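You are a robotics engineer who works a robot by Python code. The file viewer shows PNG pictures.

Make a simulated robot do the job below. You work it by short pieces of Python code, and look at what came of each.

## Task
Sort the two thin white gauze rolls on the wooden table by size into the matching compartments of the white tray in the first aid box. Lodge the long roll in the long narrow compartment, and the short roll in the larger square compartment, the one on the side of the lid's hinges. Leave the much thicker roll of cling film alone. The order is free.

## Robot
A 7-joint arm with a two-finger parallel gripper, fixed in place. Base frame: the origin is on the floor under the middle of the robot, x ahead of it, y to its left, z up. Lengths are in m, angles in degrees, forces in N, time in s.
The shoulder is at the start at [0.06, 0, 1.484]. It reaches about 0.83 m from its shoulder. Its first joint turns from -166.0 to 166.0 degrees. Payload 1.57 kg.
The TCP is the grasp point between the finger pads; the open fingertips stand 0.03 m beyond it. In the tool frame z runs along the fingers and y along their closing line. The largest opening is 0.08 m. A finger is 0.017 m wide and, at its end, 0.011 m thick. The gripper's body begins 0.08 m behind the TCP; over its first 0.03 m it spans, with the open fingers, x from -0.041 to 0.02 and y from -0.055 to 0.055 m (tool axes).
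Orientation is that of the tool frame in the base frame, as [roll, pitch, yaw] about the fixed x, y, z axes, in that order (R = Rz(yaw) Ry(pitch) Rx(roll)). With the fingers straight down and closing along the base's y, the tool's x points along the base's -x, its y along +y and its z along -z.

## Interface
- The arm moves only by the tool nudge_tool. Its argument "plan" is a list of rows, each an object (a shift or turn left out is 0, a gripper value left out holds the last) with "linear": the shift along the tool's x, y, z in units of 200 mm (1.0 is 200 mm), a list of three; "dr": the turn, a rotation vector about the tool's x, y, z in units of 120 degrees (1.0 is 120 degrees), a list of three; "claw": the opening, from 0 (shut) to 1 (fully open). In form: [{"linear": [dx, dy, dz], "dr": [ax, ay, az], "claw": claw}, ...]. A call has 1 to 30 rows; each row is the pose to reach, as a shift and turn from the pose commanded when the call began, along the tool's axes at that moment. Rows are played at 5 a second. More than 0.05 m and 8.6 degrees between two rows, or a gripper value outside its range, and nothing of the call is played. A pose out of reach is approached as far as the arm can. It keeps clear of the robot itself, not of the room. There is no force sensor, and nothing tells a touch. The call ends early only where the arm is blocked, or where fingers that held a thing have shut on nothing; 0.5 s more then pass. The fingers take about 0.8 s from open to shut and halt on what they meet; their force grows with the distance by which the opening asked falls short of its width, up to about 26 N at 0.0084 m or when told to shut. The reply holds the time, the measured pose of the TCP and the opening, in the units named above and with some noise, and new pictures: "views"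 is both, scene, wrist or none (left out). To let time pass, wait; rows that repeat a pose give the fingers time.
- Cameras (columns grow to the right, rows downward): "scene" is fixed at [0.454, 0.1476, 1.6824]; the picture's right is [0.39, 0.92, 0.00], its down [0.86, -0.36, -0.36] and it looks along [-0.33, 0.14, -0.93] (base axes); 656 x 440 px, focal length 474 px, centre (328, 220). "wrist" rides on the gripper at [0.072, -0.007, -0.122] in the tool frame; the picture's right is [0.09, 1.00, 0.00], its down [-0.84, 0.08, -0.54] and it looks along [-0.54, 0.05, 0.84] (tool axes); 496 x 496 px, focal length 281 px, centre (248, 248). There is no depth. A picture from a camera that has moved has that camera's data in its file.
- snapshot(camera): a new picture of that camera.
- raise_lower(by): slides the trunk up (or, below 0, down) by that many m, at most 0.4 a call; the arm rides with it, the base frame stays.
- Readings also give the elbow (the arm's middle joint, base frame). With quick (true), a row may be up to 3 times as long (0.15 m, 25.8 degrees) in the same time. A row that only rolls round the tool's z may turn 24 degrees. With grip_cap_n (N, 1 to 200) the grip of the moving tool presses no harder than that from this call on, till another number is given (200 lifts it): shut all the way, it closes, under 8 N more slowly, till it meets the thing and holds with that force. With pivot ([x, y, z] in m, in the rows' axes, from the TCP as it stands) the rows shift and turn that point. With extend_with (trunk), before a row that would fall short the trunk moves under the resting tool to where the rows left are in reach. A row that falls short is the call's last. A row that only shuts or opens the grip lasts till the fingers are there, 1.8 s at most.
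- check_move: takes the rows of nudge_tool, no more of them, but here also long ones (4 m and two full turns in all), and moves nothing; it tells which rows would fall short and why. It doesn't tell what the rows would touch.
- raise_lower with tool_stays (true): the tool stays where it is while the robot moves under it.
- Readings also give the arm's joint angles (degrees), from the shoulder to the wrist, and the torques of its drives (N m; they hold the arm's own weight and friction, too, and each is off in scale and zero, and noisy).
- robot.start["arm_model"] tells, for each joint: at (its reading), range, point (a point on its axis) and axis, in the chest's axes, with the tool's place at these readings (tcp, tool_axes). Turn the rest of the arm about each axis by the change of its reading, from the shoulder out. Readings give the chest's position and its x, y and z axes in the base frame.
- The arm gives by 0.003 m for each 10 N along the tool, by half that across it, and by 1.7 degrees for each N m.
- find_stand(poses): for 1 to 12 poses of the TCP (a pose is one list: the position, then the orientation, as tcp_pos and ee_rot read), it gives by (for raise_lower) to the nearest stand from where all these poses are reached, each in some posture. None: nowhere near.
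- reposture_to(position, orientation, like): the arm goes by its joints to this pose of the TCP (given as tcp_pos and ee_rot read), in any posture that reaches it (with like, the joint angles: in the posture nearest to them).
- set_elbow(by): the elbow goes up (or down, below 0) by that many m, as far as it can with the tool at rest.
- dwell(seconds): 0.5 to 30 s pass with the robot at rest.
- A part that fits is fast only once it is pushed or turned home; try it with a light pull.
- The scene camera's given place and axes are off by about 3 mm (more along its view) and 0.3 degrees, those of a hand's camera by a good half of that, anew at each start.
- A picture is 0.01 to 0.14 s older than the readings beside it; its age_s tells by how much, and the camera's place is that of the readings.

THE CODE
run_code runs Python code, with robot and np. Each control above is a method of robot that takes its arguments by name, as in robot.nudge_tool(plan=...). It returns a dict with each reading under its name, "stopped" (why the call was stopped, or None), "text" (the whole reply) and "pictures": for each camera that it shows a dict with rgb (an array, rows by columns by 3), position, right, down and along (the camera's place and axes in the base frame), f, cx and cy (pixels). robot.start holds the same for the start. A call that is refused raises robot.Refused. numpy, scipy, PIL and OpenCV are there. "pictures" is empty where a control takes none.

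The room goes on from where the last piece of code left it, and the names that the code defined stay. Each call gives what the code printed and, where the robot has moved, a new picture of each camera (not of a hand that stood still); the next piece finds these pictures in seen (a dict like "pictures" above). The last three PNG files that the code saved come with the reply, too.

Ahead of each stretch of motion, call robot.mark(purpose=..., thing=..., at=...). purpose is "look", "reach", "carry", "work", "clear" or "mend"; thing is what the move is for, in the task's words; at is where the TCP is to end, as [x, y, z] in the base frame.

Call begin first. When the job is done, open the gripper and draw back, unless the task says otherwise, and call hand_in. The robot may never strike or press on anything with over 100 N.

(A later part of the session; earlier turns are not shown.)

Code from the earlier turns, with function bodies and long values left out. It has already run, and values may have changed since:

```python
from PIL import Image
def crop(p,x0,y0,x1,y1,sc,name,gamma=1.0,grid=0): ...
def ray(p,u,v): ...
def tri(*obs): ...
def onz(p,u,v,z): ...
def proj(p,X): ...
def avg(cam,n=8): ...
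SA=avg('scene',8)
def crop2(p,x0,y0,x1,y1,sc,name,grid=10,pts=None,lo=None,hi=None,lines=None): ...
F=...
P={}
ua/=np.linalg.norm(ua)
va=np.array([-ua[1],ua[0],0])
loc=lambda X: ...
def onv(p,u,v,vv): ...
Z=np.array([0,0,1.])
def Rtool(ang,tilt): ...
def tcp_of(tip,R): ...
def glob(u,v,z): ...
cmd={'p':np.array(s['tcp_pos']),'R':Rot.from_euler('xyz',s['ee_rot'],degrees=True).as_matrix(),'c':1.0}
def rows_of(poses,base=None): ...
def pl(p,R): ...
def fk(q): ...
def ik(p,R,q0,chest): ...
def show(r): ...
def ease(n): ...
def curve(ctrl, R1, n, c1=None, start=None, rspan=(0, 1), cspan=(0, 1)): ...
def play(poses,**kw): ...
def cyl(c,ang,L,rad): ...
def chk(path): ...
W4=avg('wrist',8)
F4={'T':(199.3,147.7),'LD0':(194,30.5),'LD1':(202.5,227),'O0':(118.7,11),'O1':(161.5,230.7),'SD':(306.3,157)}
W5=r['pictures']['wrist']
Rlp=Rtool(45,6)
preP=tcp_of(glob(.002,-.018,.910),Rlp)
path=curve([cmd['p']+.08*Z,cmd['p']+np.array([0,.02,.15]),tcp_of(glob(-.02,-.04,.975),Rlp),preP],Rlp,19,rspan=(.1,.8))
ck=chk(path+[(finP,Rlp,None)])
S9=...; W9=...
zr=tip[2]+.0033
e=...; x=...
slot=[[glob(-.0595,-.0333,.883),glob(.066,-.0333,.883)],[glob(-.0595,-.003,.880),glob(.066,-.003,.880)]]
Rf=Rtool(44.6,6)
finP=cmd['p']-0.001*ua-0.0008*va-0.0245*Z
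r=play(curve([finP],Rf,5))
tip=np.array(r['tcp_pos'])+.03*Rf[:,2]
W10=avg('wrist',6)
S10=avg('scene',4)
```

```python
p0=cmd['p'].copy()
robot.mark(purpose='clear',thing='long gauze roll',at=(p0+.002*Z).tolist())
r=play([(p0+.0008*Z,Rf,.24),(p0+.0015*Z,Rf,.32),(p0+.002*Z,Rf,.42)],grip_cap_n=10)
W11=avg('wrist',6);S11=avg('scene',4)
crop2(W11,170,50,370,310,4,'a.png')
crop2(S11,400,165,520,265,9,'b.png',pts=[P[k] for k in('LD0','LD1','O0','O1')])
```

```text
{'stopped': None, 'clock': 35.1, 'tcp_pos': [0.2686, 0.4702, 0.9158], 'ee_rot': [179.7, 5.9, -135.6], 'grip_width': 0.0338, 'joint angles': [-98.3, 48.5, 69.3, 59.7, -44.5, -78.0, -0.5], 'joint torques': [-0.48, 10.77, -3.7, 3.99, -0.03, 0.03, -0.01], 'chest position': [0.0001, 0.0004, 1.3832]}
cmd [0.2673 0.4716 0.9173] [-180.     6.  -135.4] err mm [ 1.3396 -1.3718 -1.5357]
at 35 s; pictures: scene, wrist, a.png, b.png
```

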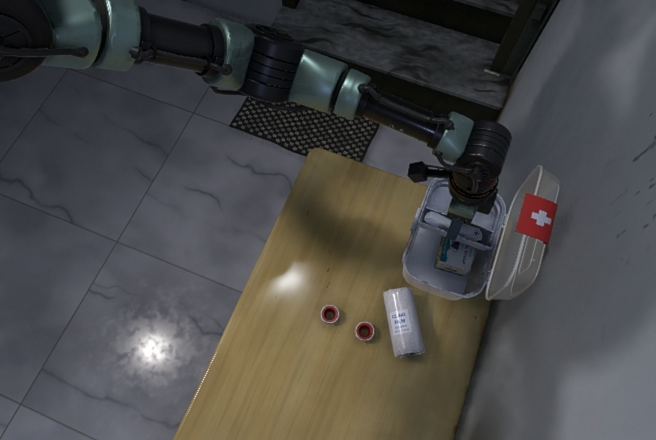

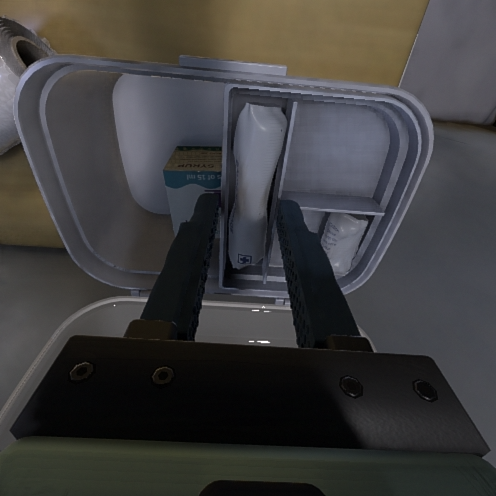

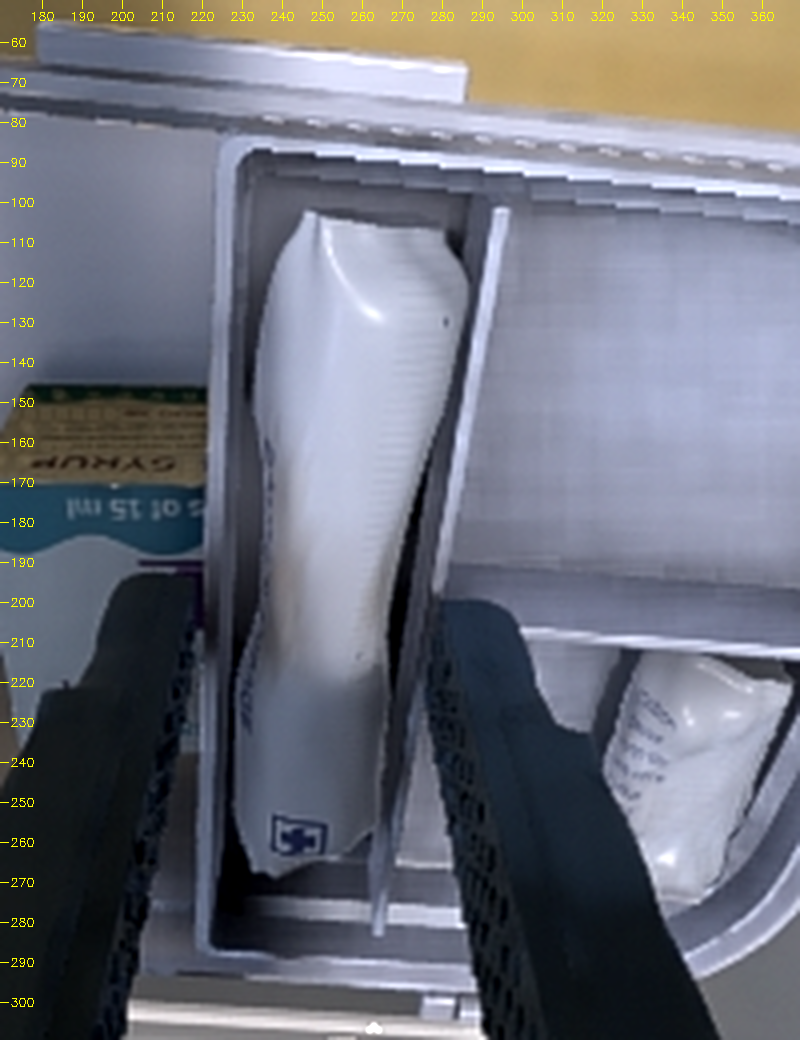

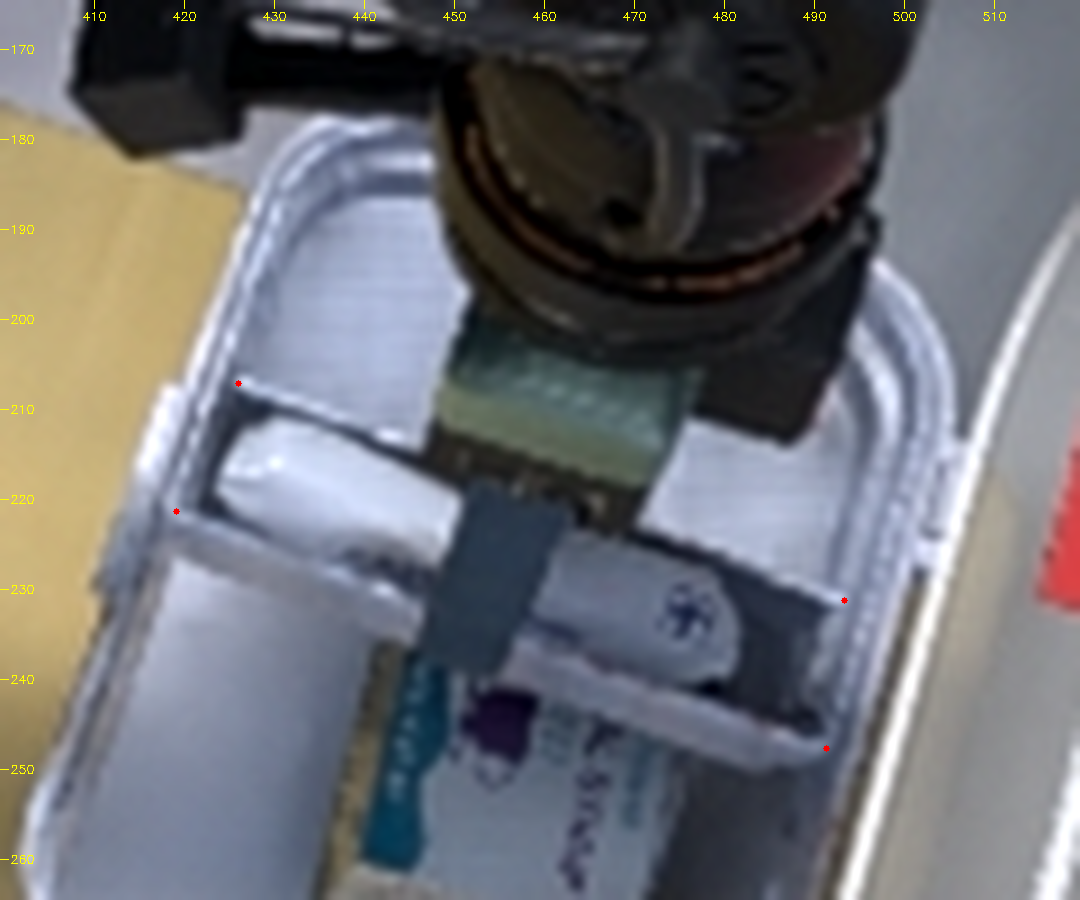

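```python
for nm,o in{'logo held':((W10,243.3,279.7),(S10,480,231)),'logo now':((W11,244.2,259),(S11,475.8,232.7)),'near end held':((W10,262,124),(S10,427.3,215.5)),'near end now':((W11,264,105.5),(S11,423.7,216.7))}.items():
    x,e=tri(*o);print(nm,loc(x),e)
print('logo above table when lying: ',.819-.793,' floor ~0.859')
print('near-end apparent width ratio',(286.3-230.5)/(286.3-235.5))
```

```text
logo held [ 0.0419 -0.0179  0.8997] [0.0004 0.0004]
logo now [ 0.0375 -0.0192  0.8883] [0.0011 0.0011]
near end held [-0.0505 -0.0165  0.8847] [0.0013 0.0013]
near end now [-0.0558 -0.0172  0.8749] [0.0007 0.0007]
logo above table when lying:  0.025999999999999912  floor ~0.859
near-end apparent width ratio 1.0984251968503937
at 35 s; pictures: none, as the robot has not moved
```

```python
for k,q in[('LD0',(294.7,102)),('LD1',(263.7,283)),('O0',(228,85.5)),('O1',(220,286.5))]:
    x,e=tri((W11,*q),(SA,*F[k][0]));print(k,loc(x),e)
# depth of the short divider from its top and bottom edges
for Wx,t,b in[(W5,(258,170.3),(258,149)),(W4,(255,151),(255,135.7)),(W9,(320,187.7),(320,177)),(W11,(330,209),(330,194.3))]:
    ut=loc(onz(Wx,*t,.881))[0];zs=np.linspace(.85,.87,201)
    print('floor',zs[np.argmin([abs(loc(onz(Wx,*b,z))[0]-ut) for z in zs])])
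print('floor width',loc(onz(W9,233,100,.861)),loc(onz(W9,280,103,.861)))
for zc in(.8735,.876):
    print(zc,[loc(onz(W11,*q,zc))[:2] for q in[(235.5,122),(286.3,125),(228,245),(265.5,247)]])
crop2(W11,205,200,300,300,10,'a.png',lo=10,hi=130)
crop2(W11,210,75,310,175,10,'b.png',lo=10,hi=150)
```

```text
LD0 [-0.0596 -0.0034  0.8866] [0.0007 0.0007]
LD1 [ 0.0667 -0.002   0.8811] [0.0013 0.0013]
O0 [-0.0635 -0.0346  0.8862] [0.0008 0.0008]
O1 [ 0.0705 -0.035   0.8841] [0.0015 0.0015]
floor 0.8613999999999999
floor 0.8613
floor 0.8636
floor 0.8613
floor width [-0.0467 -0.0324  0.861 ] [-0.0477 -0.0032  0.861 ]
0.8735 [array([-0.0457, -0.0309]), array([-0.0464, -0.0039]), array([ 0.0373, -0.0318]), array([ 0.0368, -0.005 ])]
0.876 [array([-0.0464, -0.0308]), array([-0.0471, -0.0043]), array([ 0.0353, -0.0318]), array([ 0.0349, -0.0053])]
at 35 s; pictures: a.png, b.png
```

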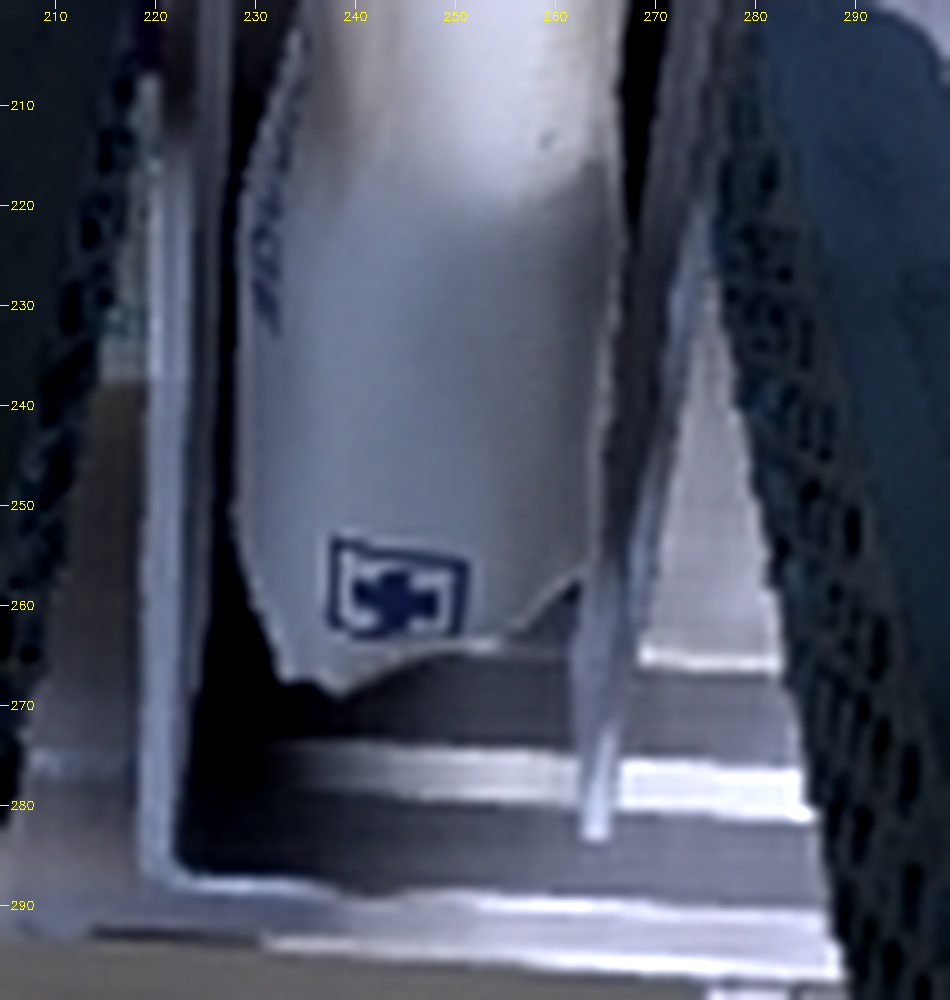

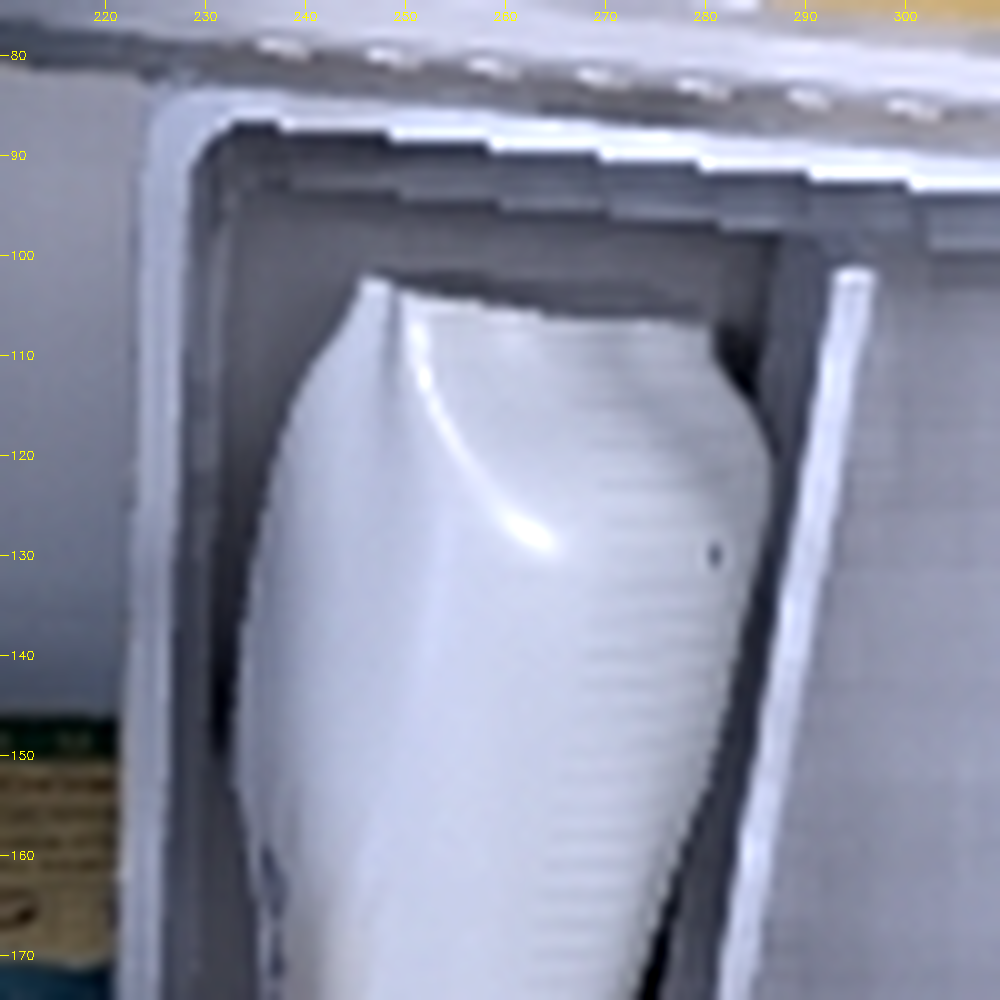

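```python
end=cmd['p']-0.14*ua+0.10*Z
path=curve([cmd['p']-0.07*Rf[:,2],end],Rf,9,c1=1.0,cspan=(.15,.9))
ck=chk(path);print(ck)
if 'every row' in ck:
    robot.mark(purpose='clear',thing='long gauze roll',at=end.tolist())
    r=play(path)
S12=avg('scene',6);W12=avg('wrist',6)
crop2(S12,390,155,570,315,6,'a.png',pts=[P[k] for k in('LD0','LD1','O0','O1')])
crop2(W12,140,200,380,360,4,'b.png')
d=np.abs(S12['rgb'].astype(int)-SA['rgb'].astype(int)).max(2)
Image.fromarray(np.clip(d*4,0,255).astype(np.uint8)).save('c.png')
```

```text
every row is in reach
{'stopped': None, 'clock': 37.3, 'tcp_pos': [0.169, 0.3722, 1.0162], 'ee_rot': [179.7, 6.2, -135.3], 'grip_width': 0.0789, 'joint angles': [-135.8, 39.2, 81.3, 110.2, -41.0, -104.8, -5.4], 'joint torques': [-0.28, 5.9, -3.83, 4.27, -0.15, -0.01, 0.0], 'chest position': [0.0, 0.0004, 1.3834]}
cmd [0.1685 0.3724 1.0173] [-180.     6.  -135.4] err mm [ 0.5389 -0.1816 -1.1357]
at 37 s; pictures: scene, wrist, a.png, b.png, c.png
```

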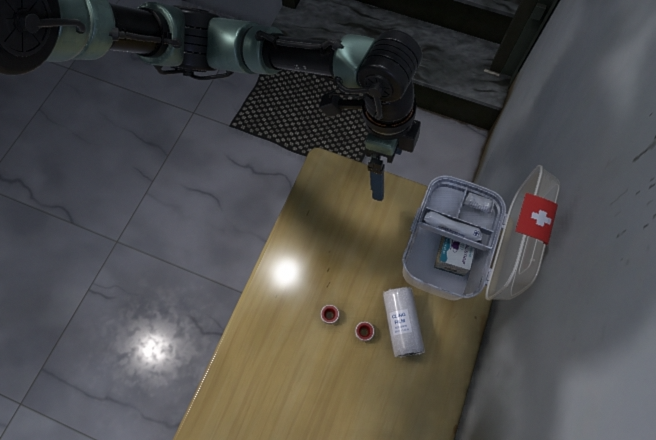

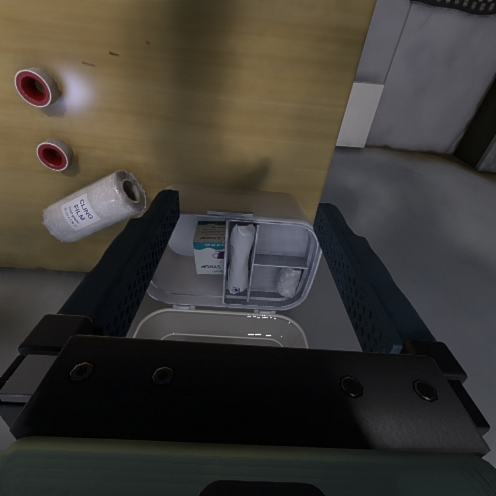

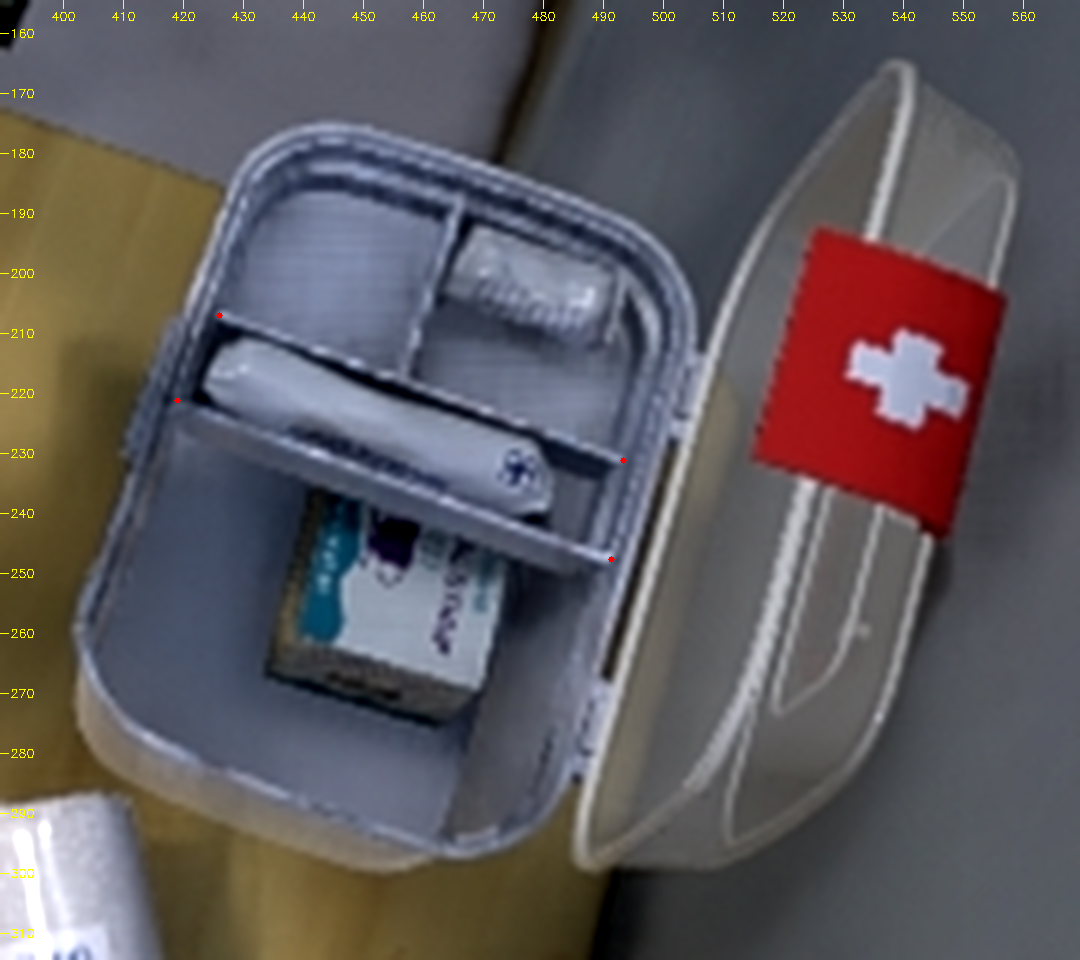

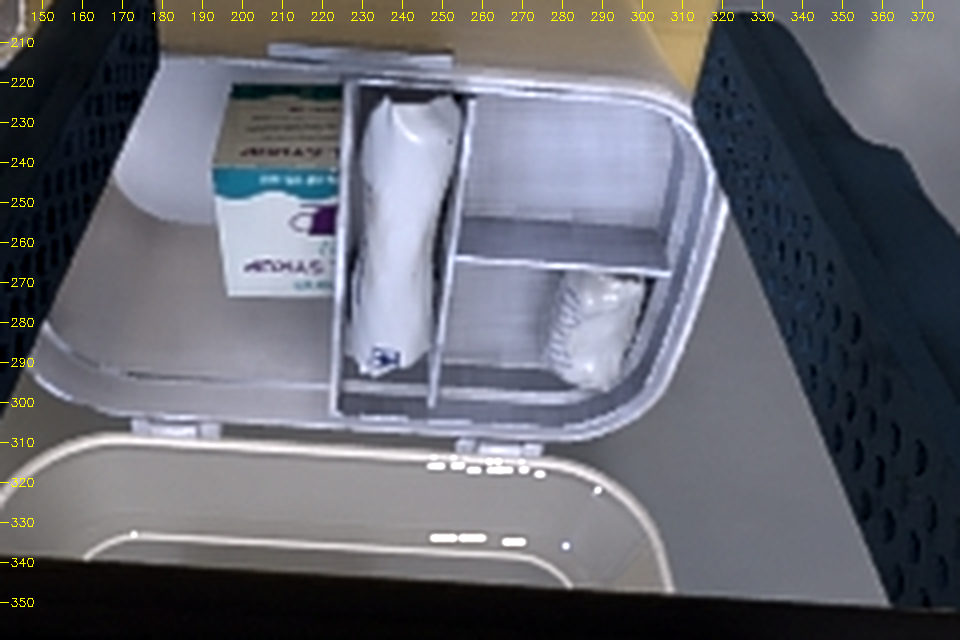

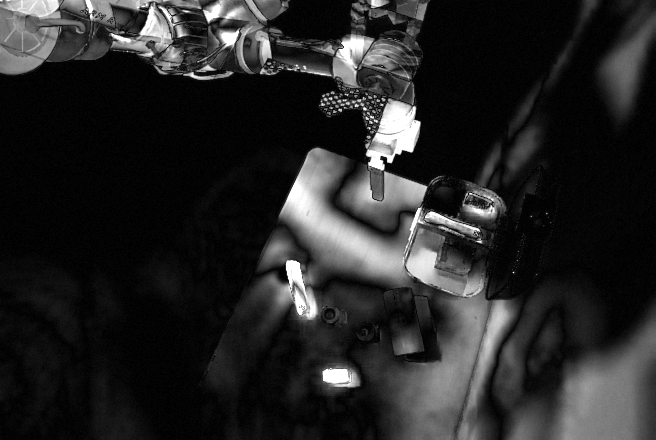

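Request:
hand_in()

```text
Handed in.
```

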